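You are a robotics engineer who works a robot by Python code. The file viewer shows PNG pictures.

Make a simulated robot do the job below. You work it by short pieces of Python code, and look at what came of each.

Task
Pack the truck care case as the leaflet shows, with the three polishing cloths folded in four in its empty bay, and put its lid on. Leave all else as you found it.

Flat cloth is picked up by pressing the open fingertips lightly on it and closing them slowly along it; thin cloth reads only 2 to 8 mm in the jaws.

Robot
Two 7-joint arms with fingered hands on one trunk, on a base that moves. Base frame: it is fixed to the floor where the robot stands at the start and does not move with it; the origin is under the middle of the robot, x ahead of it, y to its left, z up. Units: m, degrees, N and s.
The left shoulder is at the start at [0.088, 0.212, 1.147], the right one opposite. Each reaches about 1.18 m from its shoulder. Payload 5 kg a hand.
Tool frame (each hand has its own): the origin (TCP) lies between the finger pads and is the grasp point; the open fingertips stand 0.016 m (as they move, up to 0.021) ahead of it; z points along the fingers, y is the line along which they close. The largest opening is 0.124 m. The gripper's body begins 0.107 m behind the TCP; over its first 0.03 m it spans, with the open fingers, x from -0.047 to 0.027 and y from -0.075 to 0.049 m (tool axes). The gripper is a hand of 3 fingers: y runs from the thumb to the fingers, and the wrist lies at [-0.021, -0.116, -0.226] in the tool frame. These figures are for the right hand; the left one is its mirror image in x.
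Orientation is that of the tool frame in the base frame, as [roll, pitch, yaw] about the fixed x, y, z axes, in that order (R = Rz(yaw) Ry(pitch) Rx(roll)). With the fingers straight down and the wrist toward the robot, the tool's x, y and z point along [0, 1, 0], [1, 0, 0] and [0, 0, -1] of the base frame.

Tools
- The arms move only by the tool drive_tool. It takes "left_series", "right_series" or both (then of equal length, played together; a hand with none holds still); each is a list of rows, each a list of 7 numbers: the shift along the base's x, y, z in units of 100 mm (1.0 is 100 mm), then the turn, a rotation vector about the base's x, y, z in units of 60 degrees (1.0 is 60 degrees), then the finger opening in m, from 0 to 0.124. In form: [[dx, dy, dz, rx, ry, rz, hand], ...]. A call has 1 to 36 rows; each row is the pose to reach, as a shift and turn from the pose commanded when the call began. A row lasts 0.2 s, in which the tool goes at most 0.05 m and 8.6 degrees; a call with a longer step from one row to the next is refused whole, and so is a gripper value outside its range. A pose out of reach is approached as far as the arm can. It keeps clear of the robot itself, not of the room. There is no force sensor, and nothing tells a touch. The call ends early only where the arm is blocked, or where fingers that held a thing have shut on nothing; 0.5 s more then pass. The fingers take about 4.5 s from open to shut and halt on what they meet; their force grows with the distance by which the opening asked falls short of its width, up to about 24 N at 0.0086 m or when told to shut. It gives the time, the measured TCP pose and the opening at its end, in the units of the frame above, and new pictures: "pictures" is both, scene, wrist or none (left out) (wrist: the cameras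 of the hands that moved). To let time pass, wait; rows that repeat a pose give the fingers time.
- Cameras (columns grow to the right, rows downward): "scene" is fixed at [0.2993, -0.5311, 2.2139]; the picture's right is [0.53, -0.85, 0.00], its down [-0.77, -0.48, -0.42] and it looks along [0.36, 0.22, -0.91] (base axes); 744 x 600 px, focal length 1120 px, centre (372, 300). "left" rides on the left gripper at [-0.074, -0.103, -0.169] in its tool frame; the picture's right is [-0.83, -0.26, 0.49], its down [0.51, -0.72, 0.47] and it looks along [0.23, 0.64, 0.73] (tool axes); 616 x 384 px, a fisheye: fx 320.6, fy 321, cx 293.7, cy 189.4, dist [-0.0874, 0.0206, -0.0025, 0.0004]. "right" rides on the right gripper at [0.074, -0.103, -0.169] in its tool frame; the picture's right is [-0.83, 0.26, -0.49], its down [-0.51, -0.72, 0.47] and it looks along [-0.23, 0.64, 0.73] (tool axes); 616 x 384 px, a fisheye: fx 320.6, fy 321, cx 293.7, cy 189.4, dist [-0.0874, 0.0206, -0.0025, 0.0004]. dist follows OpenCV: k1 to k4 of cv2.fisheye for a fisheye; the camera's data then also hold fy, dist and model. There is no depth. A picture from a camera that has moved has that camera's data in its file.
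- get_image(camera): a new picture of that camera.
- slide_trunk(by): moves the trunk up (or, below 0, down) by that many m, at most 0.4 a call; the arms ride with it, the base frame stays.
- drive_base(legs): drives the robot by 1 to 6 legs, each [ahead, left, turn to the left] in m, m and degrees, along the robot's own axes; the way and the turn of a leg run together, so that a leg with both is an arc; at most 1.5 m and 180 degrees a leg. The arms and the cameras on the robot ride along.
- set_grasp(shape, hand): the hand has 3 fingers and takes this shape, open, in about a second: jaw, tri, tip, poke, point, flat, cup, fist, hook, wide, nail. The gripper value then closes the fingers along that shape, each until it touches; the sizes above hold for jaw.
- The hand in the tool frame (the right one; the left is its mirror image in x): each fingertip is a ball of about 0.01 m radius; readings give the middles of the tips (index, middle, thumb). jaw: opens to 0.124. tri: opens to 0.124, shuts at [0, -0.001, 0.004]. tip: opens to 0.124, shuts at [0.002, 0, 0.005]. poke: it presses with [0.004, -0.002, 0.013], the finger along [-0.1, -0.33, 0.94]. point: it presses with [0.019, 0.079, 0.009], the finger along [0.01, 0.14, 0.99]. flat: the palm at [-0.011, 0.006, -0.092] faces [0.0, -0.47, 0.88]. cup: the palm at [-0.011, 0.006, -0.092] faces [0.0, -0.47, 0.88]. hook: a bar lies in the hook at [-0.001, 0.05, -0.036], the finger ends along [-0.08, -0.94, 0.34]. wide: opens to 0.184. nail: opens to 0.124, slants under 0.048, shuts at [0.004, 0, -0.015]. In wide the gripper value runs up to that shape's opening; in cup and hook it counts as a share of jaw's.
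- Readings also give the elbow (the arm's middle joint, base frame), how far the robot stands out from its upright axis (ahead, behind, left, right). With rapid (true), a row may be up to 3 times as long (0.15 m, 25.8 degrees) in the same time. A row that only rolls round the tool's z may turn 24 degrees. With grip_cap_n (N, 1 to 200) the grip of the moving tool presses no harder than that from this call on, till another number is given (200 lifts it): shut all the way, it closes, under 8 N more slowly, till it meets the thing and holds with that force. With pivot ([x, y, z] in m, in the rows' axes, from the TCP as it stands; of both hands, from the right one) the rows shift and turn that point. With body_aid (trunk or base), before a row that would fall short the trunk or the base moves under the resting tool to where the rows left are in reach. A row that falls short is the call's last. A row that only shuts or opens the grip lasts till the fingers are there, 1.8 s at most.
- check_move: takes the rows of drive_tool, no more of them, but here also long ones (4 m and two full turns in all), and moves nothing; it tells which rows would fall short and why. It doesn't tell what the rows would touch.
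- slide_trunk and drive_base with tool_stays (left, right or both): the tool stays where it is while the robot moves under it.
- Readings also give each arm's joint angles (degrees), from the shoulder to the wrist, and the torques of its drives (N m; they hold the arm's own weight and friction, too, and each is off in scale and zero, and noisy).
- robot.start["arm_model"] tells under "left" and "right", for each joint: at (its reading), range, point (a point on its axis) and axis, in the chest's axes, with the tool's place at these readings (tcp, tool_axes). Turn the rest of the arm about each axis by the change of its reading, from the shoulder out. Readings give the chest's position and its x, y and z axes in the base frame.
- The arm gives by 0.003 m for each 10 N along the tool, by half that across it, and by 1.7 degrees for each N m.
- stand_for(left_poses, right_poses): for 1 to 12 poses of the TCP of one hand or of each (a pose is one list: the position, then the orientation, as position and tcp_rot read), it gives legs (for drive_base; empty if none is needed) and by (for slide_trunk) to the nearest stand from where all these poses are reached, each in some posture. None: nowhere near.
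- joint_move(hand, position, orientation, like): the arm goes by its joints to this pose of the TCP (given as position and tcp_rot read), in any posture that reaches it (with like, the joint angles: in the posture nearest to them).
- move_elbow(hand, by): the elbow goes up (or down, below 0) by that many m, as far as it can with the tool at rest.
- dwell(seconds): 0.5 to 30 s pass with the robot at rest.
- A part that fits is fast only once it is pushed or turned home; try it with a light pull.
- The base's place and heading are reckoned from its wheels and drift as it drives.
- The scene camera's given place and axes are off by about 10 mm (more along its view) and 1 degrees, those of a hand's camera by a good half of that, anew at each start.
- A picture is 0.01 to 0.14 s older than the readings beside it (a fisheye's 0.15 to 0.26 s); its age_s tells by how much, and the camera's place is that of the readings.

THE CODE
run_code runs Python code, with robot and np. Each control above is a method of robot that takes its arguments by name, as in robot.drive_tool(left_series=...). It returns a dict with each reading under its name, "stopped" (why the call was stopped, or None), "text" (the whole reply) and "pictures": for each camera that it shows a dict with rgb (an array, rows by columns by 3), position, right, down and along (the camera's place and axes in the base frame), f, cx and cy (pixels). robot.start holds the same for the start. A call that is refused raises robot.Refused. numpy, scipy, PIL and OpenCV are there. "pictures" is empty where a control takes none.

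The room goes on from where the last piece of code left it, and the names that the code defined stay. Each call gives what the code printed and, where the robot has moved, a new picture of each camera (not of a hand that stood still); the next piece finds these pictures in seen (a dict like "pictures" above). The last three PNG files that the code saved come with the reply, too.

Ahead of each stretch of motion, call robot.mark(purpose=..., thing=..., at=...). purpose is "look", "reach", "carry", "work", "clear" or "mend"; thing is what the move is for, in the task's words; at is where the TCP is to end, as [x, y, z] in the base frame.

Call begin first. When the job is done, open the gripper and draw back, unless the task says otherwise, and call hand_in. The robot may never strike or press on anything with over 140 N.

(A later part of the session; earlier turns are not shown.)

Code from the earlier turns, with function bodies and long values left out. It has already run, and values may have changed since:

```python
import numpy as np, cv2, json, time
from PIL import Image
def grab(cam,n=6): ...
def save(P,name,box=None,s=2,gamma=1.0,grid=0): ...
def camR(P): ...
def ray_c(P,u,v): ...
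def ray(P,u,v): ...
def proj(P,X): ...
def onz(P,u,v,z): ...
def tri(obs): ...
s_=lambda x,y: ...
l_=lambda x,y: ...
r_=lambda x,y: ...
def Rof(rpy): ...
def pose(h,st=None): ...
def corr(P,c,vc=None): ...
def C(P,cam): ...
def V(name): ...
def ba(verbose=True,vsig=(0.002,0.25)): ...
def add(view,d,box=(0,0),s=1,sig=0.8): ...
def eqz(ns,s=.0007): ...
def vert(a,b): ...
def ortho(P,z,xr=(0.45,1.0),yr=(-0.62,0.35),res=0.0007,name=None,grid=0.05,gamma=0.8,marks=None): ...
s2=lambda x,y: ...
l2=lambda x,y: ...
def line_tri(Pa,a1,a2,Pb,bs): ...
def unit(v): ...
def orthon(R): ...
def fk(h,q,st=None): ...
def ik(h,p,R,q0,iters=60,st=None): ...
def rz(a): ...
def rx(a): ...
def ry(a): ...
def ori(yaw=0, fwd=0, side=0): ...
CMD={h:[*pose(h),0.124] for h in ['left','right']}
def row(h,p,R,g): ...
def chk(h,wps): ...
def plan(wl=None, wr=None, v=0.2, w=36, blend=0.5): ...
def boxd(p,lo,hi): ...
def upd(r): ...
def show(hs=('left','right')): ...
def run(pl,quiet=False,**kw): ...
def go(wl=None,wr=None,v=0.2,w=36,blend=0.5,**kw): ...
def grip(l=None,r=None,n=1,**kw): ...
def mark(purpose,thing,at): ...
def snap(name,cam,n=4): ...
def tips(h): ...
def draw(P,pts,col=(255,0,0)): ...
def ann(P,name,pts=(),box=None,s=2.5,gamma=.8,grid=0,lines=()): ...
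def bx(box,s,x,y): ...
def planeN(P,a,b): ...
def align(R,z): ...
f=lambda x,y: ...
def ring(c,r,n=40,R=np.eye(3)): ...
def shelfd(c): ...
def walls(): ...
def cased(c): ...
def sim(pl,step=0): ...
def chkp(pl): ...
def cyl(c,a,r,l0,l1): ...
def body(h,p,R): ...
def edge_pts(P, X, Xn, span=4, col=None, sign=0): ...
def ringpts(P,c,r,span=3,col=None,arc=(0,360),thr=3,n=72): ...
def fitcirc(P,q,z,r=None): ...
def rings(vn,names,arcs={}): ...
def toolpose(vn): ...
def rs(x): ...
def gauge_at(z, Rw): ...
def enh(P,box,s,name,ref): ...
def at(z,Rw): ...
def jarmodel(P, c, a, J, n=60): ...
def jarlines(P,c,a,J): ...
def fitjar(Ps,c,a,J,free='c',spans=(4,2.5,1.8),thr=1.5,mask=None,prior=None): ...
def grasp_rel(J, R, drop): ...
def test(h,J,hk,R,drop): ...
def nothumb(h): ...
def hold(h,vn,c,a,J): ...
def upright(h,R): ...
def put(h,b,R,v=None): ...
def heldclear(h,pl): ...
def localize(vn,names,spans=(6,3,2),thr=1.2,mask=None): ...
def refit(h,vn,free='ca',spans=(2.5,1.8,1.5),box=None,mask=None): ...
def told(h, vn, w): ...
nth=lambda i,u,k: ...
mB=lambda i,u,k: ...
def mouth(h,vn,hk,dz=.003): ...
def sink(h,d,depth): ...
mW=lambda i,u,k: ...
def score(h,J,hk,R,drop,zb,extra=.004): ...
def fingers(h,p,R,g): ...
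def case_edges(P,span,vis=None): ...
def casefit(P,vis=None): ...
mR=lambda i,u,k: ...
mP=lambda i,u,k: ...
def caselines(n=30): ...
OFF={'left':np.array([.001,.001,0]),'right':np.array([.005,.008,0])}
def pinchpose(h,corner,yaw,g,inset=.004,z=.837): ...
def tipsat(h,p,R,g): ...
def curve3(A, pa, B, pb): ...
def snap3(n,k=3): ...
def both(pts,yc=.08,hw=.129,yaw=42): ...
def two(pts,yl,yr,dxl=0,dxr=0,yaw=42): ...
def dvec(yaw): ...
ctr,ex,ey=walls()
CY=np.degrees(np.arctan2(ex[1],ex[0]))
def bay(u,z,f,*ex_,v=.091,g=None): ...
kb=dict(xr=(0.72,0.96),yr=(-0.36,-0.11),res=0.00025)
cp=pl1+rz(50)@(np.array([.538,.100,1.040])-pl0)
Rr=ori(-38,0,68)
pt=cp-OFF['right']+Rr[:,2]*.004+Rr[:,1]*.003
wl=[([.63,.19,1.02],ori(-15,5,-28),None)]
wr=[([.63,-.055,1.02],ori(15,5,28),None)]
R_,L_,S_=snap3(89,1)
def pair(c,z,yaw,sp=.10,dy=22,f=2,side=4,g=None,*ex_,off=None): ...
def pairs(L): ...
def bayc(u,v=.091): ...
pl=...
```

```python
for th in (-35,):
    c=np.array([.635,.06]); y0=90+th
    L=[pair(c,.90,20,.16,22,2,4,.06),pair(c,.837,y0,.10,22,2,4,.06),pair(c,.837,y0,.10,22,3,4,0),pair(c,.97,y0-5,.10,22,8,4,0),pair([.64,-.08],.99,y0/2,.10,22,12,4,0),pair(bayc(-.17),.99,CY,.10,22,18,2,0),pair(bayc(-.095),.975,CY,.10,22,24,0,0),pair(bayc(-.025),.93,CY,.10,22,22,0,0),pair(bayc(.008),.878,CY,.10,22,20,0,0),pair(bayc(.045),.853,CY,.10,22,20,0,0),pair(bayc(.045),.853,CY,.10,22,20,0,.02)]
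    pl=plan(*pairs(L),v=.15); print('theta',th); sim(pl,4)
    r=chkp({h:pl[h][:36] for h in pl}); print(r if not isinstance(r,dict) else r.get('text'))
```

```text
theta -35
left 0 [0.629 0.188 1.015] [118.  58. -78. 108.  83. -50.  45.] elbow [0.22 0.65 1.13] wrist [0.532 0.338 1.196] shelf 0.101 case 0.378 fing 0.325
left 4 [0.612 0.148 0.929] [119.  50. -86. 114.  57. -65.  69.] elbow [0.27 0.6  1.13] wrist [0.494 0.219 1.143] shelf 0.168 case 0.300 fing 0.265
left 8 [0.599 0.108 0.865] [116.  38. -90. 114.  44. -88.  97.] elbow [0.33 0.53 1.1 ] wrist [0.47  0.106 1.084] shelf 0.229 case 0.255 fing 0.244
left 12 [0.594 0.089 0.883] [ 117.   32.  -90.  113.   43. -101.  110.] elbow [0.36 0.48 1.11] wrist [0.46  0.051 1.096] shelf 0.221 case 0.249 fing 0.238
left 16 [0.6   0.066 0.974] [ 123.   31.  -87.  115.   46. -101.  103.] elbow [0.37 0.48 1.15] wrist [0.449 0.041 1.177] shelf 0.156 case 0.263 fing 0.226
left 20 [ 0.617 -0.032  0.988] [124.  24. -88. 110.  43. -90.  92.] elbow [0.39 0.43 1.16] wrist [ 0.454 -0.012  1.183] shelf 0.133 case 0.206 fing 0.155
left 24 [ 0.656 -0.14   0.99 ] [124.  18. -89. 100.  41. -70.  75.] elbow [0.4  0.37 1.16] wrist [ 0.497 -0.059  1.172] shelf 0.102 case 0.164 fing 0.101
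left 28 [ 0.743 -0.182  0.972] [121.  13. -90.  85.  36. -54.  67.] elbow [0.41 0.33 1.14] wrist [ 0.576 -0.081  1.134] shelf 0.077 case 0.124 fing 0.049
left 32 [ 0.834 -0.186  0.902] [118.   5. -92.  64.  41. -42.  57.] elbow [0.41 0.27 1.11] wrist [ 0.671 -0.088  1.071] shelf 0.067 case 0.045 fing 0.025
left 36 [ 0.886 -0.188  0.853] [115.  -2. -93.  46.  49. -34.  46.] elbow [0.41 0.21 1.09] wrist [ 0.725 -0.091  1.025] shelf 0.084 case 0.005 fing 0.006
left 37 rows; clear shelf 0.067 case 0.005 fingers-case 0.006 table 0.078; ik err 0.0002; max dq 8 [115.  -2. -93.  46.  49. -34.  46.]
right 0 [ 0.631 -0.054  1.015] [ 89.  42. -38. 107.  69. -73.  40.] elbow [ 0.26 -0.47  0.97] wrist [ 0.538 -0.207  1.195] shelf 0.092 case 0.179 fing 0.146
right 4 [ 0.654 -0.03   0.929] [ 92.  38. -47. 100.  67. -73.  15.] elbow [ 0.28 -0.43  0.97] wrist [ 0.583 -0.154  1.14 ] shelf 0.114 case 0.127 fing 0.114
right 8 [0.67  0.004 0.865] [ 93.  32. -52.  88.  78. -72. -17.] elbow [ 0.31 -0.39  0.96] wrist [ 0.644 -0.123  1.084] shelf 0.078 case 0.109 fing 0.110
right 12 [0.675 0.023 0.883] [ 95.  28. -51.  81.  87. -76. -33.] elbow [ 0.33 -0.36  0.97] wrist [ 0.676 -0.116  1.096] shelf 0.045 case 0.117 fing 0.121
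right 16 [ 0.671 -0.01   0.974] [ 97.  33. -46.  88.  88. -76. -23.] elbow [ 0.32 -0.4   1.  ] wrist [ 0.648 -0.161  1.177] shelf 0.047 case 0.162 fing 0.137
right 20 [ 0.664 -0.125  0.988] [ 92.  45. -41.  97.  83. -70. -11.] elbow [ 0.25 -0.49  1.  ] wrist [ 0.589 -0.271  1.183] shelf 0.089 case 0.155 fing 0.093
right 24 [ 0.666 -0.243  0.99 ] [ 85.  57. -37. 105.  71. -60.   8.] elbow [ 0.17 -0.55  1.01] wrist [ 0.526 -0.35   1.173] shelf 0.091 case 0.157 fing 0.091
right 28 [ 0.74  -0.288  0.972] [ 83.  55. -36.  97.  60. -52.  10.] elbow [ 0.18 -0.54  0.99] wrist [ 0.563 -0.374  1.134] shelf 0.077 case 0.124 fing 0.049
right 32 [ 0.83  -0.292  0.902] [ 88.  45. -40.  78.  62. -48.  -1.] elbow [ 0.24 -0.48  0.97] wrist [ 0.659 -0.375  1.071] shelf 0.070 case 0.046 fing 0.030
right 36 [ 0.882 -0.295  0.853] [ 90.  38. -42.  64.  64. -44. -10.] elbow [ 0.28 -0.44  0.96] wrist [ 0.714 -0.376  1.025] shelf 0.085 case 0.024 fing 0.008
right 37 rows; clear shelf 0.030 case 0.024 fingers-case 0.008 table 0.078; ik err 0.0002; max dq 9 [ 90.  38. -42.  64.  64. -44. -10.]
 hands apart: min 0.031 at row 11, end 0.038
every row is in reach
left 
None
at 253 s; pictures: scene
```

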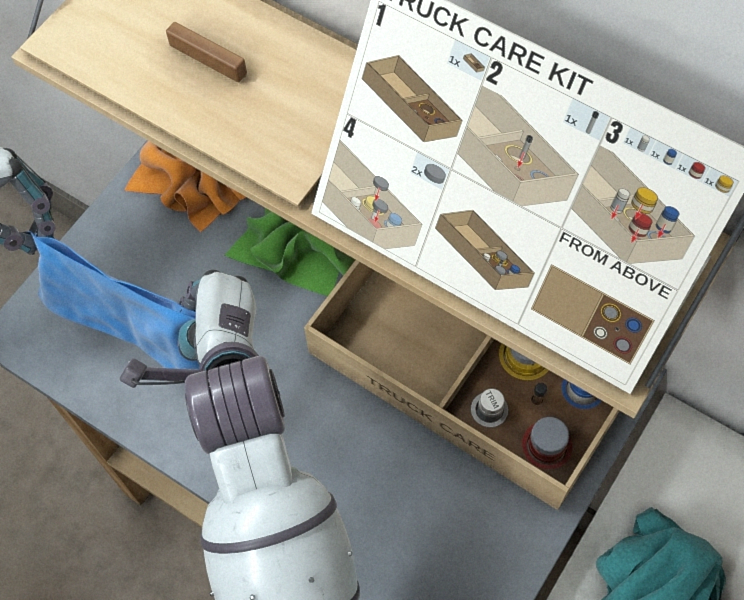

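```python
TH=-35; cS=np.array([.648,.06,0]); dS=dvec(TH)
def st(u,z,f,side=20,dy=12,sp=.25,g=None,*e): return pair(cS+dS*u,z,TH,sp,dy,f,side,g,*e)
L=[st(.075,.985,30,20,5,.245),st(.075,.955,32,20,5,.248),st(.02,.905,25,20,8,.25),st(-.035,.862,15,20,10,.252),st(-.052,.848,12,20,10,.252,None,.05)]
pl=plan(*pairs(L),v=.1,w=30); sim(pl,3)
```

```text
left 0 [0.633 0.188 1.019] [117.  58. -77. 107.  86. -49.  42.] elbow [0.22 0.65 1.13] wrist [0.538 0.344 1.196] shelf 0.095 case 0.380 fing 0.329
left 3 [0.674 0.168 1.01 ] [114.  54. -76. 101.  88. -42.  30.] elbow [0.24 0.63 1.11] wrist [0.575 0.338 1.171] shelf 0.073 case 0.352 fing 0.297
left 6 [0.722 0.144 0.998] [110.  49. -73.  92.  97. -36.  10.] elbow [0.27 0.6  1.09] wrist [0.623 0.331 1.14 ] shelf 0.061 case 0.323 fing 0.265
left 9 [0.769 0.121 0.985] [105.  42. -67.  82. 107. -36. -15.] elbow [0.3  0.56 1.05] wrist [0.674 0.323 1.108] shelf 0.059 case 0.299 fing 0.239
left 12 [0.768 0.126 0.943] [100.  41. -64.  80. 111. -36. -24.] elbow [0.3  0.55 1.02] wrist [0.678 0.332 1.061] shelf 0.088 case 0.285 fing 0.232
left 15 [0.733 0.151 0.904] [ 99.  44. -66.  83. 111. -40. -24.] elbow [0.28 0.57 1.02] wrist [0.661 0.352 1.042] shelf 0.120 case 0.291 fing 0.253
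left 18 [0.697 0.177 0.868] [100.  47. -69.  85. 110. -44. -20.] elbow [0.26 0.59 1.03] wrist [0.645 0.365 1.032] shelf 0.142 case 0.304 fing 0.279
left 21 [0.678 0.191 0.849] [100.  49. -71.  87. 108. -46. -18.] elbow [0.26 0.6  1.03] wrist [0.636 0.371 1.025] shelf 0.155 case 0.312 fing 0.292
left 22 [0.677 0.192 0.848] [100.  49. -72.  87. 108. -47. -18.] elbow [0.26 0.6  1.03] wrist [0.635 0.371 1.024] shelf 0.156 case 0.313 fing 0.293
left 23 rows; clear shelf 0.059 case 0.285 fingers-case 0.230 table 0.077; ik err 0.0002; max dq 8 [100.  49. -72.  87. 108. -47. -18.]
right 0 [ 0.63  -0.056  1.019] [ 89.  43. -38. 108.  68. -73.  42.] elbow [ 0.25 -0.47  0.97] wrist [ 0.531 -0.208  1.197] shelf 0.092 case 0.183 fing 0.151
right 3 [ 0.633 -0.066  1.01 ] [ 87.  44. -40. 116.  50. -73.  57.] elbow [ 0.24 -0.48  0.96] wrist [ 0.483 -0.18   1.18 ] shelf 0.107 case 0.184 fing 0.139
right 6 [ 0.636 -0.077  0.998] [ 84.  43. -43. 123.  27. -80.  71.] elbow [ 0.24 -0.47  0.95] wrist [ 0.44  -0.135  1.15 ] shelf 0.121 case 0.184 fing 0.128
right 9 [ 0.638 -0.088  0.985] [ 83.  40. -48. 125.   5. -91.  80.] elbow [ 0.24 -0.45  0.92] wrist [ 0.417 -0.085  1.11 ] shelf 0.137 case 0.181 fing 0.118
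right 12 [ 0.626 -0.084  0.943] [ 79.  39. -52. 126.  -2. -91.  84.] elbow [ 0.23 -0.44  0.9 ] wrist [ 0.402 -0.07   1.061] shelf 0.177 case 0.163 fing 0.110
right 15 [ 0.591 -0.06   0.904] [ 76.  39. -52. 128.   0. -92.  85.] elbow [ 0.22 -0.44  0.88] wrist [ 0.377 -0.06   1.042] shelf 0.226 case 0.172 fing 0.144
right 18 [ 0.554 -0.035  0.868] [ 73.  38. -52. 130.   6. -95.  87.] elbow [ 0.21 -0.43  0.86] wrist [ 0.359 -0.051  1.032] shelf 0.273 case 0.191 fing 0.175
right 21 [ 0.534 -0.022  0.849] [ 72.  37. -52. 131.   8. -96.  88.] elbow [ 0.2  -0.42  0.85] wrist [ 0.351 -0.044  1.025] shelf 0.298 case 0.205 fing 0.192
right 22 [ 0.533 -0.021  0.848] [ 71.  36. -52. 131.   8. -96.  88.] elbow [ 0.2  -0.42  0.85] wrist [ 0.351 -0.043  1.024] shelf 0.300 case 0.205 fing 0.193
right 23 rows; clear shelf 0.092 case 0.163 fingers-case 0.107 table 0.079; ik err 0.0002; max dq 8 [ 71.  36. -52. 131.   8. -96.  88.]
 hands apart: min 0.188 at row 4, end 0.208
at 253 s; pictures: none, as the robot has not moved
```

```python
L=[st(.08,.985,30,20,12,.245),st(.075,.952,30,20,15,.248),st(.02,.905,24,20,18,.25),st(-.035,.862,15,20,20,.252),st(-.055,.848,12,20,20,.252,None,.05)]
pl=plan(*pairs(L),v=.1,w=30); sim(pl)
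mark('mend','blue cloth, laid flat folded in half',L[-1][1][0])
run(pl)
R_,L_,S_=snap3(90,2)
kw=dict(xr=(0.46,0.86),yr=(-0.16,0.30),res=0.0005)
ortho(R_,0.826,name='b.png',**kw); ortho(L_,0.826,name='c.png',**kw); ortho(S_,0.826,name='a.png',**kw);
```

```text
left 23 rows; clear shelf 0.042 case 0.282 fingers-case 0.229 table 0.077; ik err 0.0001; max dq 9 [ 99.  46. -68.  81. 114. -56. -31.]
right 23 rows; clear shelf 0.092 case 0.157 fingers-case 0.103 table 0.079; ik err 0.0002; max dq 7 [ 70.  40. -49. 131.  14. -87.  81.]
 hands apart: min 0.187 at row 4, end 0.206
t 258.3 chest [-0.0808, 0.0504, 1.163]
left pos [0.6744 0.1934 0.8467] dev mm [ 0.2 -0.4 -1.3] deg [-0.  -0.1  0.1] grip 0.0052 q [98.7, 45.5, -67.3, 80.7, 113.6, -56.3, -30.6] elbow [0.27, 0.58, 1.018] tau [39.08, 15.03, 23.24, 2.93, 0.4, 1.1, -0.54]
right pos [ 0.5311 -0.019   0.847 ] dev mm [ 0.7 -0.  -1. ] deg [-0.   0.1 -0.2] grip 0.0041 q [70.0, 39.8, -49.2, 131.0, 13.9, -86.8, 81.0] elbow [0.186, -0.4469, 0.8599] tau [31.77, 10.2, 16.33, 6.61, -1.3, 0.44, -0.51]
at 258 s; pictures: scene, right, left, b.png, c.png, a.png
```

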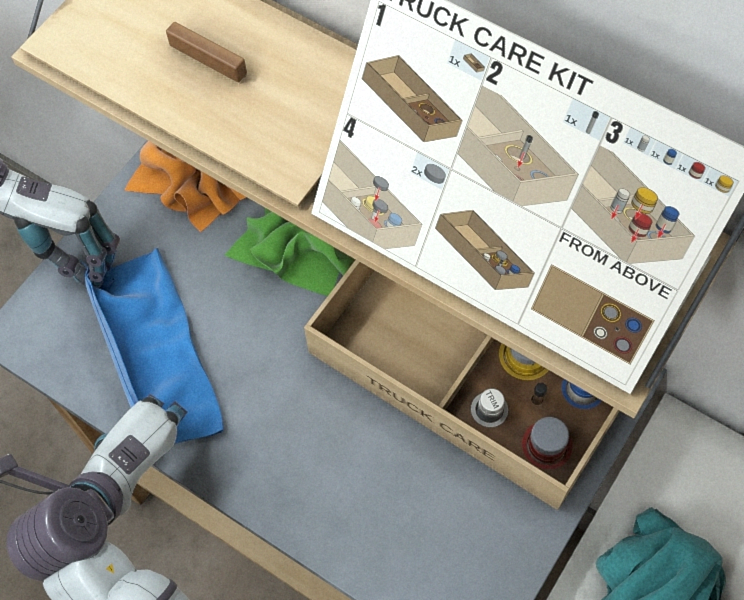

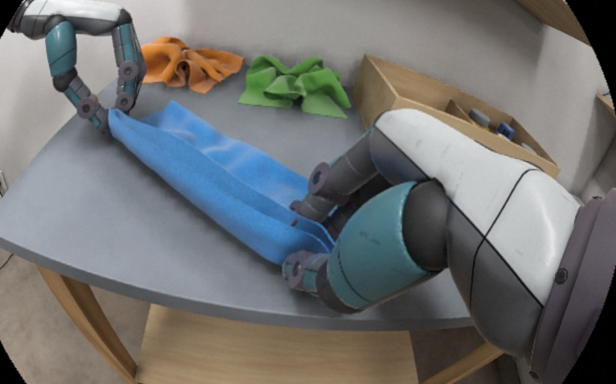

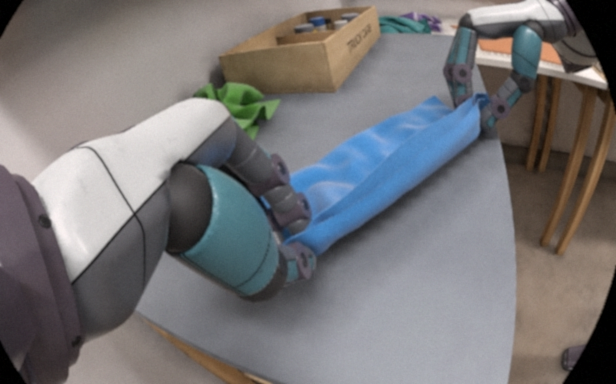

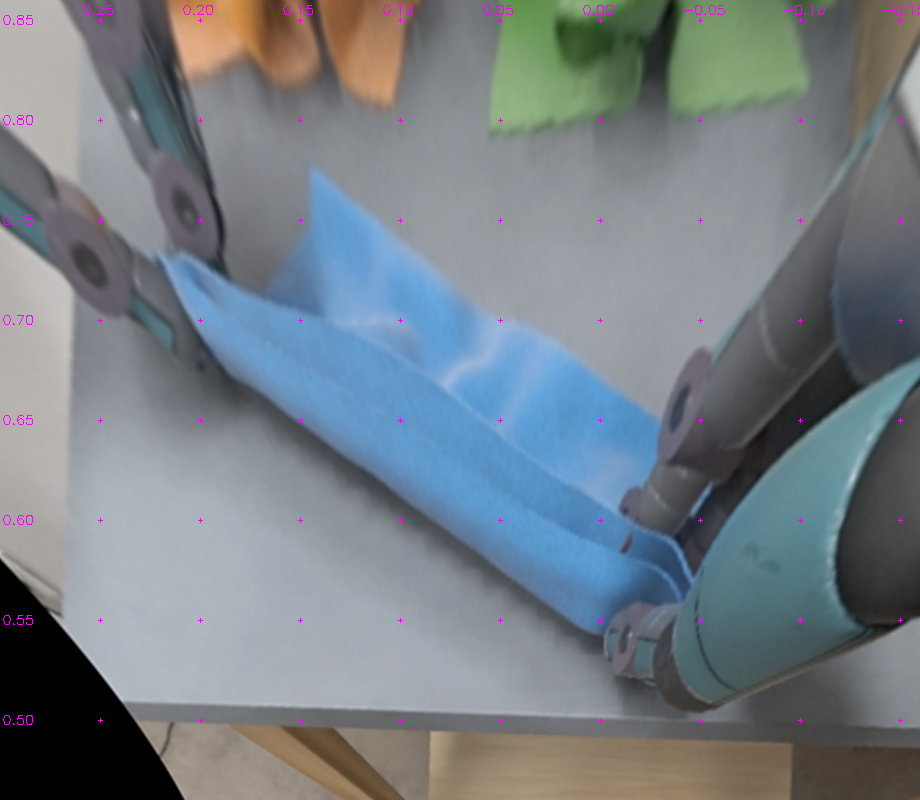

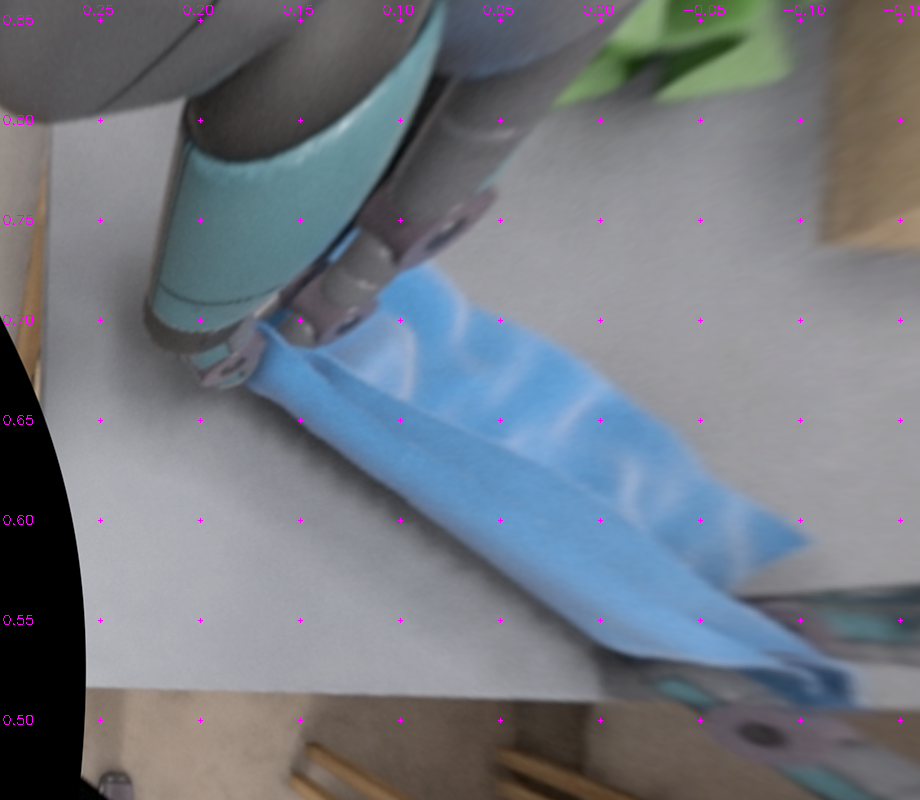

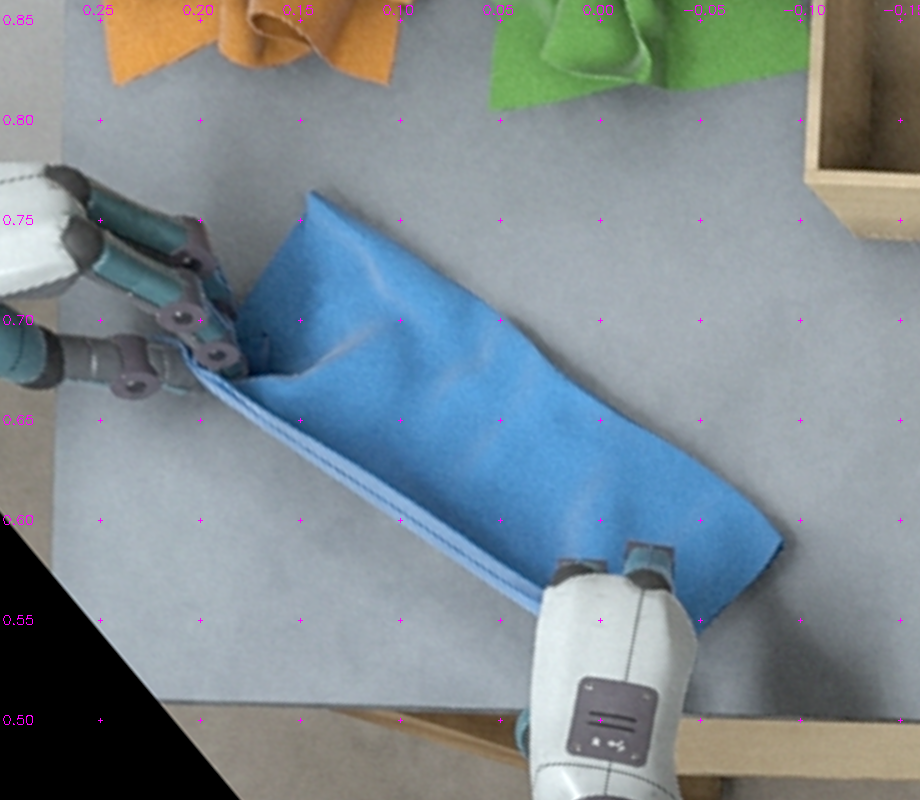

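```python
print(CMD)
print(kw,kb)
R_,L_,S_=snap3(91,3)
save(S_,'s91.png');save(L_,'l91.png');save(R_,'r91.png')
```

```text
{'left': [array([0.6742, 0.1938, 0.848 ]), array([[ 0.8105,  0.561 , -0.1681],
       [ 0.4807, -0.8013, -0.3562],
       [-0.3345,  0.2079, -0.9192]]), 0.0], 'right': [array([ 0.5304, -0.019 ,  0.848 ]), array([[ 0.1745,  0.9448,  0.2772],
       [ 0.9261, -0.2532,  0.2798],
       [ 0.3345,  0.2079, -0.9192]]), 0]}
{'xr': (0.46, 0.86), 'yr': (-0.16, 0.3), 'res': 0.0005} {'xr': (0.72, 0.96), 'yr': (-0.36, -0.11), 'res': 0.00025}
at 258 s; pictures: s91.png, l91.png, r91.png
```

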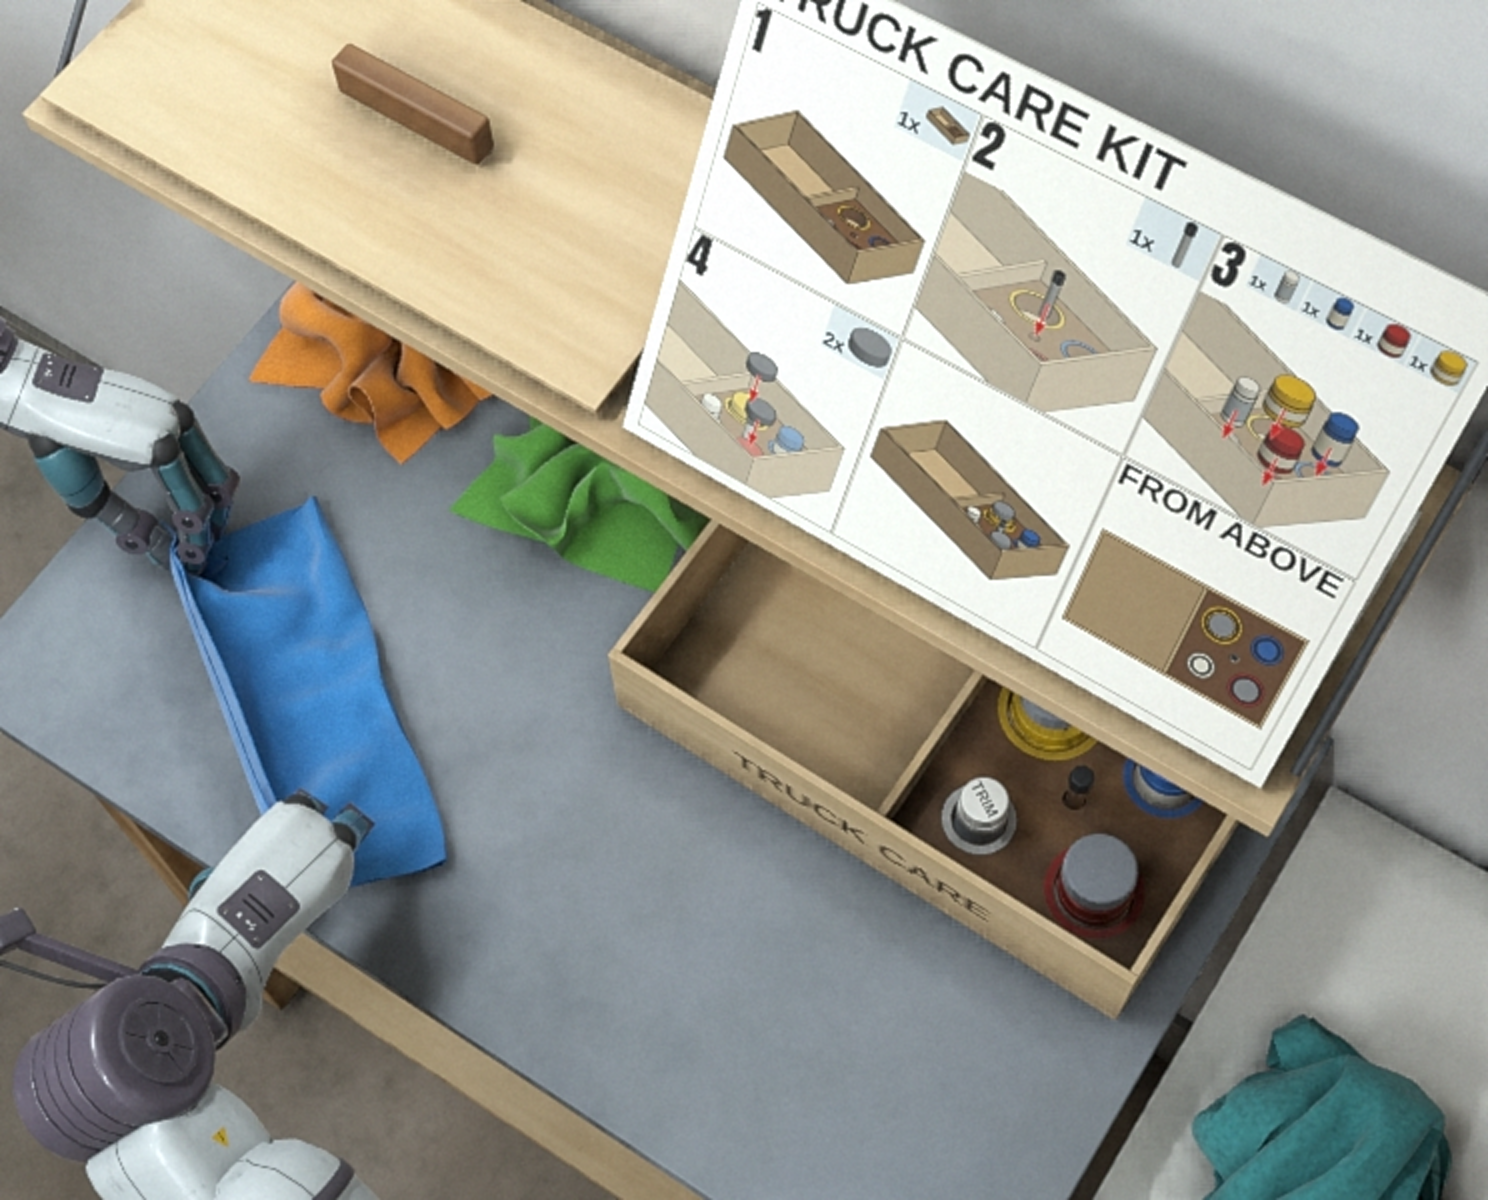

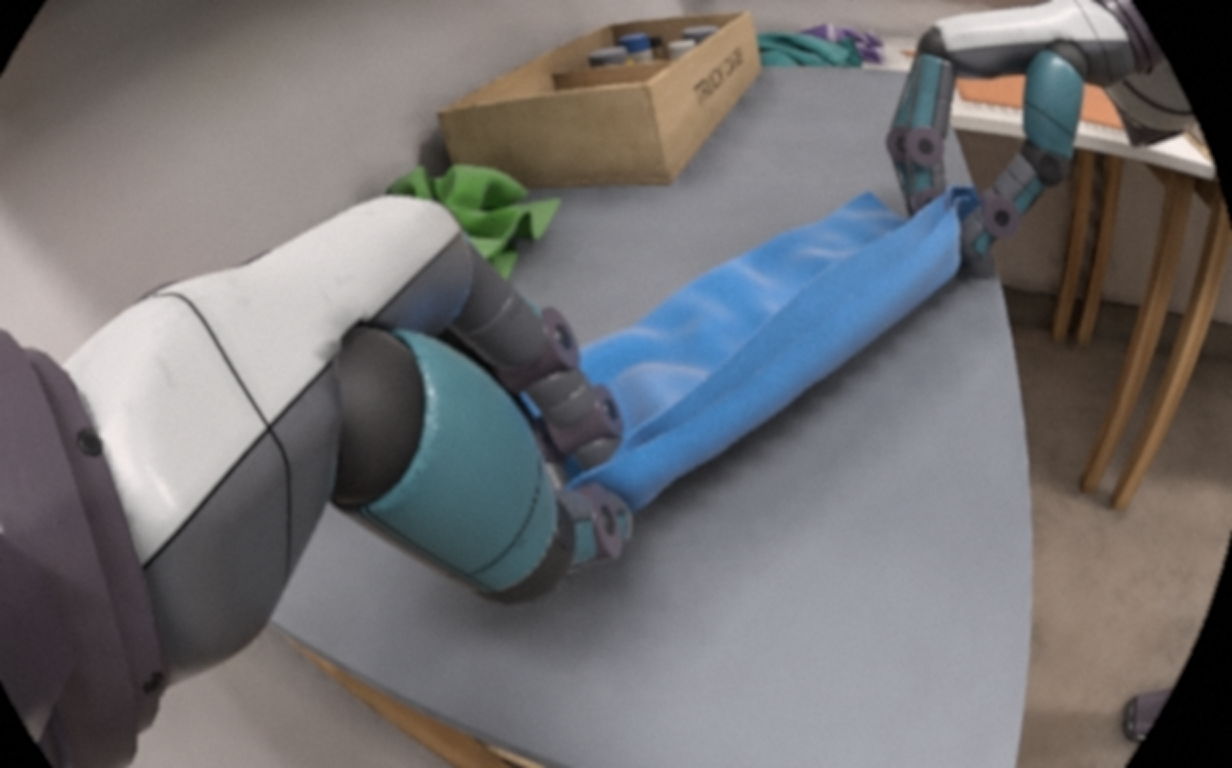

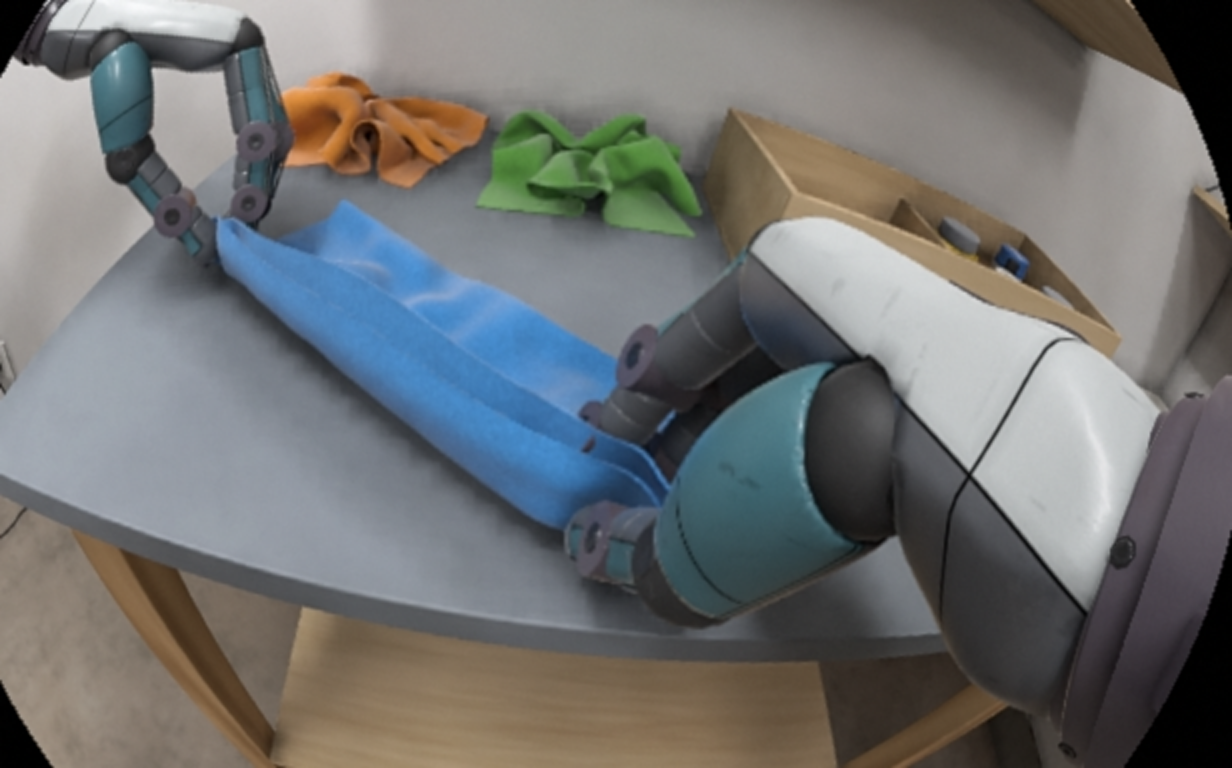

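```python
L=[st(-.064,.847,11,20,12+8,.252,.018,.1,.7), st(-.092,.846,4,18,18,.245,.028,.05), st(-.108,.852,0,16,16,.24,.032,.06), st(-.095,.90,0,10,12,.24,.045,.12)]
print(st(-.055,.848,12,20,20,.252,0)[0][:2],CMD['left'][:2])
wl,wr=pairs(L)
pl=plan(wl,wr,.12,30,.4); sim(pl,3); chkp(pl)
print(tips('left'),tips('right'))
```

```text
(array([0.6742, 0.1938, 0.848 ]), array([[ 0.8105,  0.561 , -0.1681],
       [ 0.4807, -0.8013, -0.3562],
       [-0.3345,  0.2079, -0.9192]])) [array([0.6742, 0.1938, 0.848 ]), array([[ 0.8105,  0.561 , -0.1681],
       [ 0.4807, -0.8013, -0.3562],
       [-0.3345,  0.2079, -0.9192]])]
left 0 [0.674 0.194 0.848] [ 99.  46. -67.  81. 114. -56. -31.] elbow [0.27 0.58 1.02] wrist [0.664 0.377 1.024] shelf 0.143 case 0.310 fing 0.292
left 3 [0.668 0.198 0.847] [ 99.  46. -68.  82. 113. -57. -30.] elbow [0.27 0.58 1.02] wrist [0.66  0.379 1.025] shelf 0.145 case 0.314 fing 0.292
left 6 [0.649 0.208 0.846] [101.  48. -71.  86. 109. -57. -23.] elbow [0.26 0.6  1.04] wrist [0.642 0.373 1.04 ] shelf 0.143 case 0.320 fing 0.300
left 9 [0.63  0.217 0.86 ] [105.  51. -74.  92. 101. -58. -12.] elbow [0.25 0.61 1.06] wrist [0.617 0.358 1.072] shelf 0.135 case 0.327 fing 0.307
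left 12 [0.638 0.212 0.9  ] [109.  51. -75.  96.  94. -59.  -3.] elbow [0.26 0.61 1.09] wrist [0.603 0.338 1.118] shelf 0.122 case 0.324 fing 0.299
left 13 rows; clear shelf 0.122 case 0.310 fingers-case 0.292 table 0.077; ik err 0.0001; max dq 4 [109.  51. -75.  96.  94. -59.  -3.]
right 0 [ 0.53  -0.019  0.848] [ 70.  40. -49. 131.  14. -87.  81.] elbow [ 0.19 -0.45  0.86] wrist [ 0.354 -0.072  1.024] shelf 0.298 case 0.203 fing 0.190
right 3 [ 0.525 -0.015  0.847] [ 70.  39. -49. 132.  14. -88.  81.] elbow [ 0.19 -0.45  0.86] wrist [ 0.351 -0.069  1.025] shelf 0.302 case 0.208 fing 0.195
right 6 [ 0.508 -0.001  0.846] [ 71.  36. -49. 132.  18. -95.  82.] elbow [ 0.2  -0.42  0.85] wrist [ 0.351 -0.05   1.04 ] shelf 0.309 case 0.222 fing 0.211
right 9 [0.493 0.014 0.86 ] [  75.   31.  -49.  131.   23. -106.   84.] elbow [ 0.24 -0.39  0.86] wrist [ 0.357 -0.022  1.072] shelf 0.306 case 0.237 fing 0.226
right 12 [0.501 0.009 0.9  ] [  89.   33.  -58.  129.   32. -112.   92.] elbow [ 0.29 -0.4   0.93] wrist [ 0.371 -0.001  1.118] shelf 0.272 case 0.238 fing 0.218
right 13 rows; clear shelf 0.272 case 0.203 fingers-case 0.190 table 0.077; ik err 0.0001; max dq 10 [  89.   33.  -58.  129.   32. -112.   92.]
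 hands apart: min 0.159 at row 12, end 0.159
every row is in reach
left 
[[0.6699 0.1768 0.8492]
 [0.6896 0.193  0.8415]
 [0.6686 0.1976 0.8442]] [[ 0.5466 -0.0086  0.8488]
 [ 0.5393 -0.0329  0.8417]
 [ 0.5268 -0.0152  0.8457]]
at 258 s; pictures: scene
```

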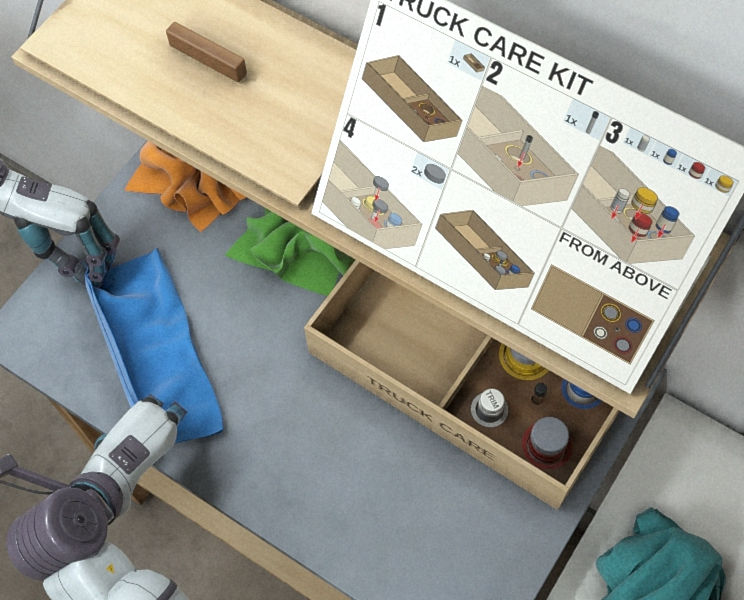

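```python
L=[st(-.064,.848,11,20,20,.252,.018,.1,.7), st(-.092,.849,6,18,18,.245,.028,.05), st(-.110,.854,3,16,16,.24,.032,.06), st(-.085,.905,6,10,12,.24,.045,.12)]
wl,wr=pairs(L)
pl=plan(wl,wr,.12,30,.4); sim(pl)
mark('clear','blue polishing cloth',wr[-1][0]); run(pl)
R_,L_,S_=snap3(92,3)
save(S_,'s92.png',(0,150,400,520),3);save(L_,'l92.png');save(R_,'r92.png')
```

```text
left 13 rows; clear shelf 0.134 case 0.310 fingers-case 0.292 table 0.077; ik err 0.0002; max dq 4 [107.  52. -73.  97.  95. -53.  -6.]
right 13 rows; clear shelf 0.268 case 0.203 fingers-case 0.190 table 0.079; ik err 0.0001; max dq 10 [  89.   33.  -59.  130.   25. -112.   91.]
 hands apart: min 0.167 at row 12, end 0.167
t 261.4 chest [-0.081, 0.0506, 1.1633]
left pos [0.6469 0.2067 0.905 ] dev mm [0.7 0.6 0. ] deg [-0.1  0.1  0.1] grip 0.0434 q [107.5, 52.4, -73.9, 96.4, 95.3, -52.8, -5.8] elbow [0.248, 0.6199, 1.0781] tau [36.21, 6.9, 23.45, 0.23, 0.6, 1.41, -0.24]
right pos [0.5093 0.0031 0.9039] dev mm [-0.  -0.  -1.1] deg [ 0.1  0.3 -0.2] grip 0.0435 q [81.3, 29.0, -51.3, 129.8, 19.1, -115.1, 82.8] elbow [0.2739, -0.3691, 0.883] tau [37.24, 3.51, 15.98, 4.35, -1.26, 0.9, -0.34]
at 261 s; pictures: scene, right, left, s92.png, l92.png, r92.png
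```

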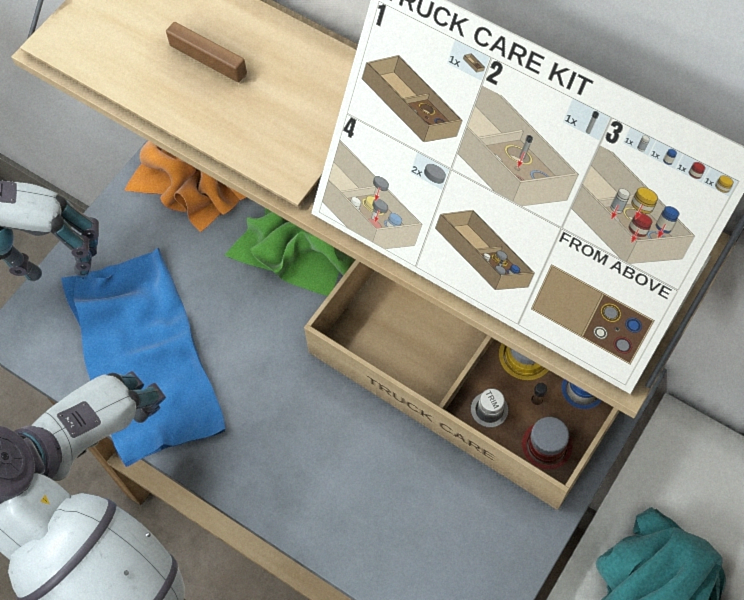

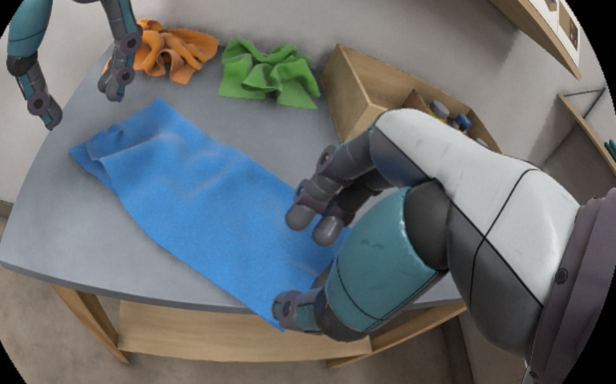

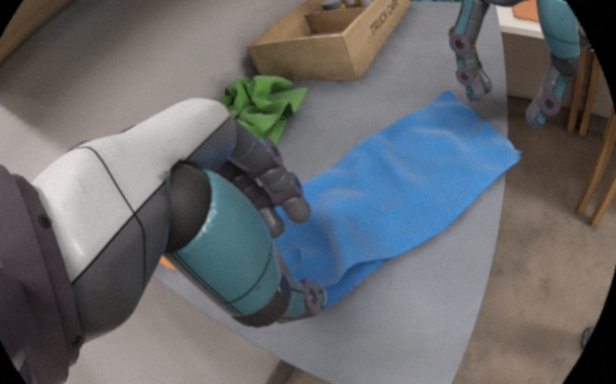

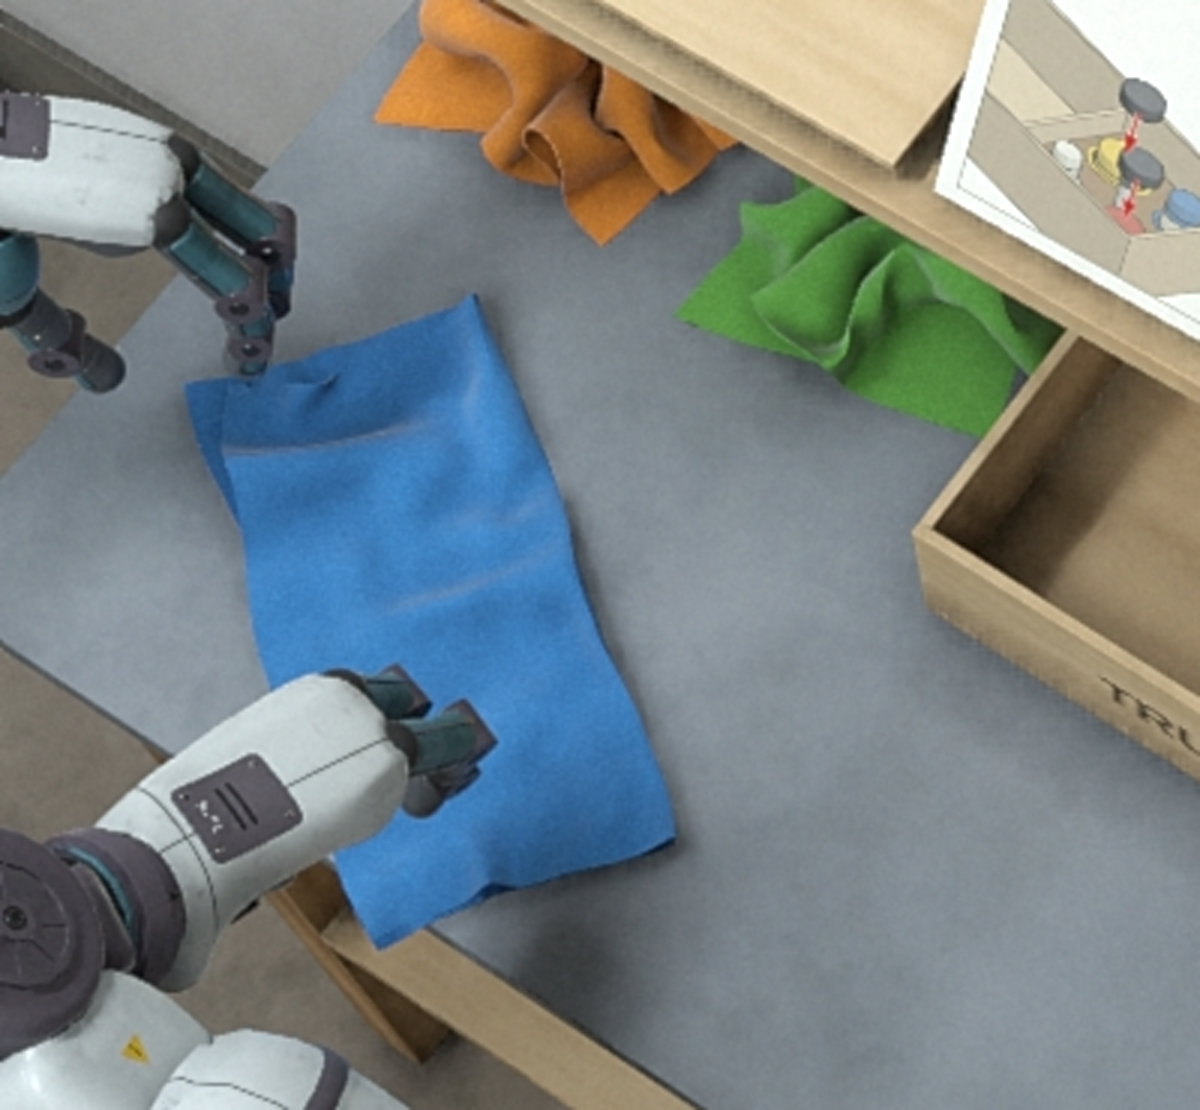

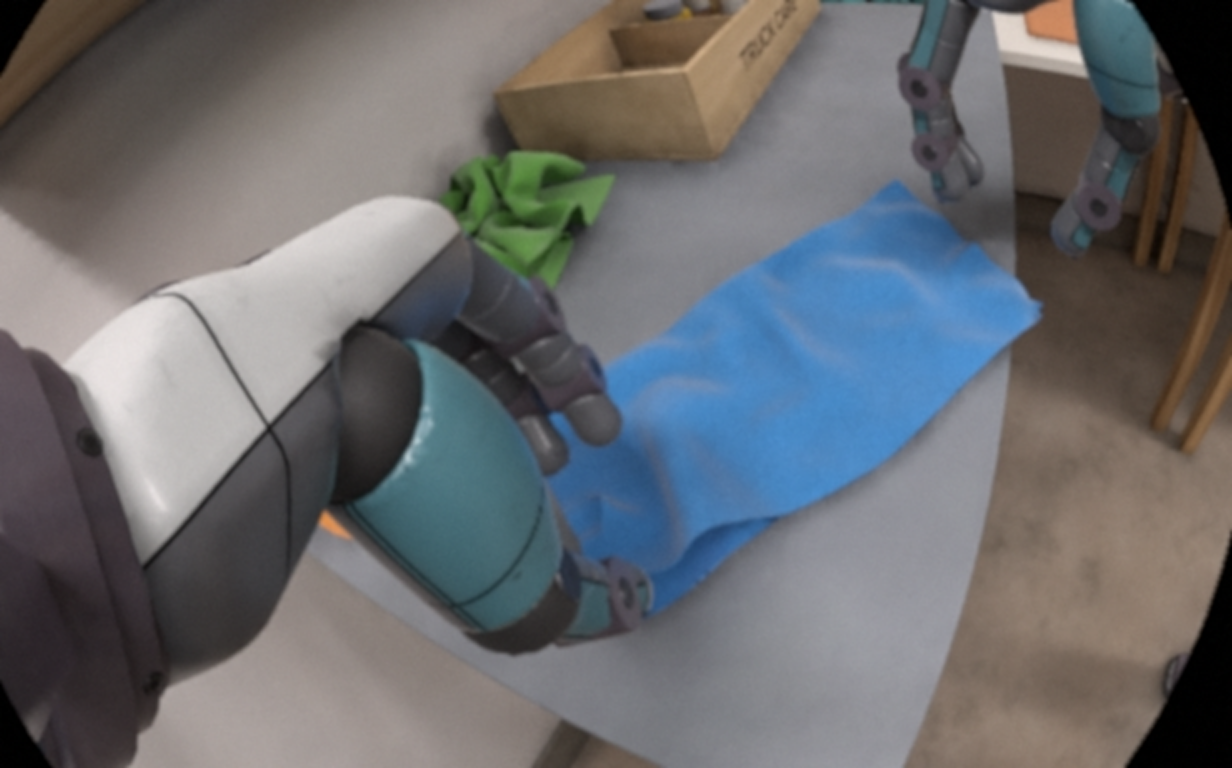

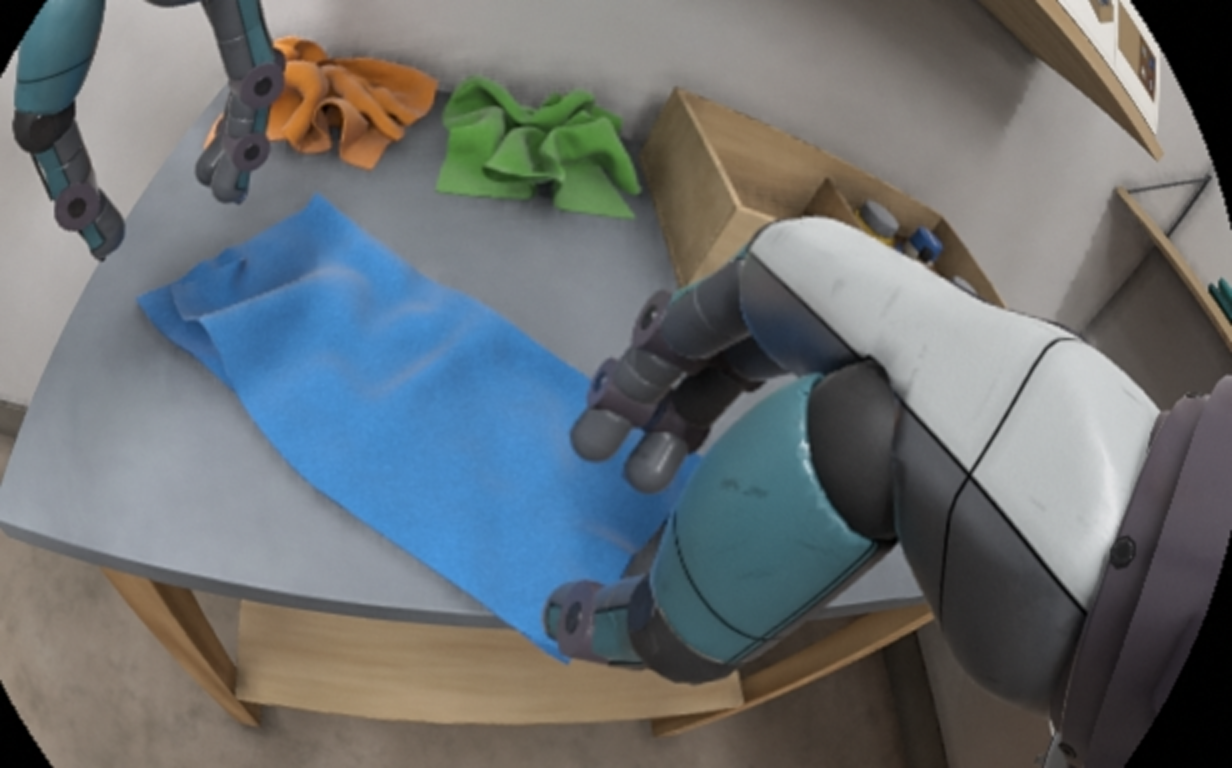

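```python
a=ortho(S_,.826,**kw); b=ortho(R_,.826,**kw); c=ortho(L_,.826,**kw)
Image.fromarray(a).save('o1.png');Image.fromarray(b).save('o2.png');Image.fromarray(c).save('o3.png')
for nm,px in dict(crFar=(475,293),crNear=(677,838),frFarLow=(186,383),frFarUp=(232,383),frNear=(381,949),crMid=(572,550),frMid=(255,640)).items():
    print(nm,onz(S_,(px[0]/3-.33,150+px[1]/3-.33),.826).round(4))
```

```text
Traceback (most recent call last):
  File "code149", line 4, in <module>
    print(nm,onz(S_,(px[0]/3-.33,150+px[1]/3-.33),.826).round(4))
             ~~~^^^^^^^^^^^^^^^^^^^^^^^^^^^^^^^^^^^^^^^
TypeError: onz() missing 1 required positional argument: 'z'
at 261 s; pictures: o1.png, o2.png, o3.png
```

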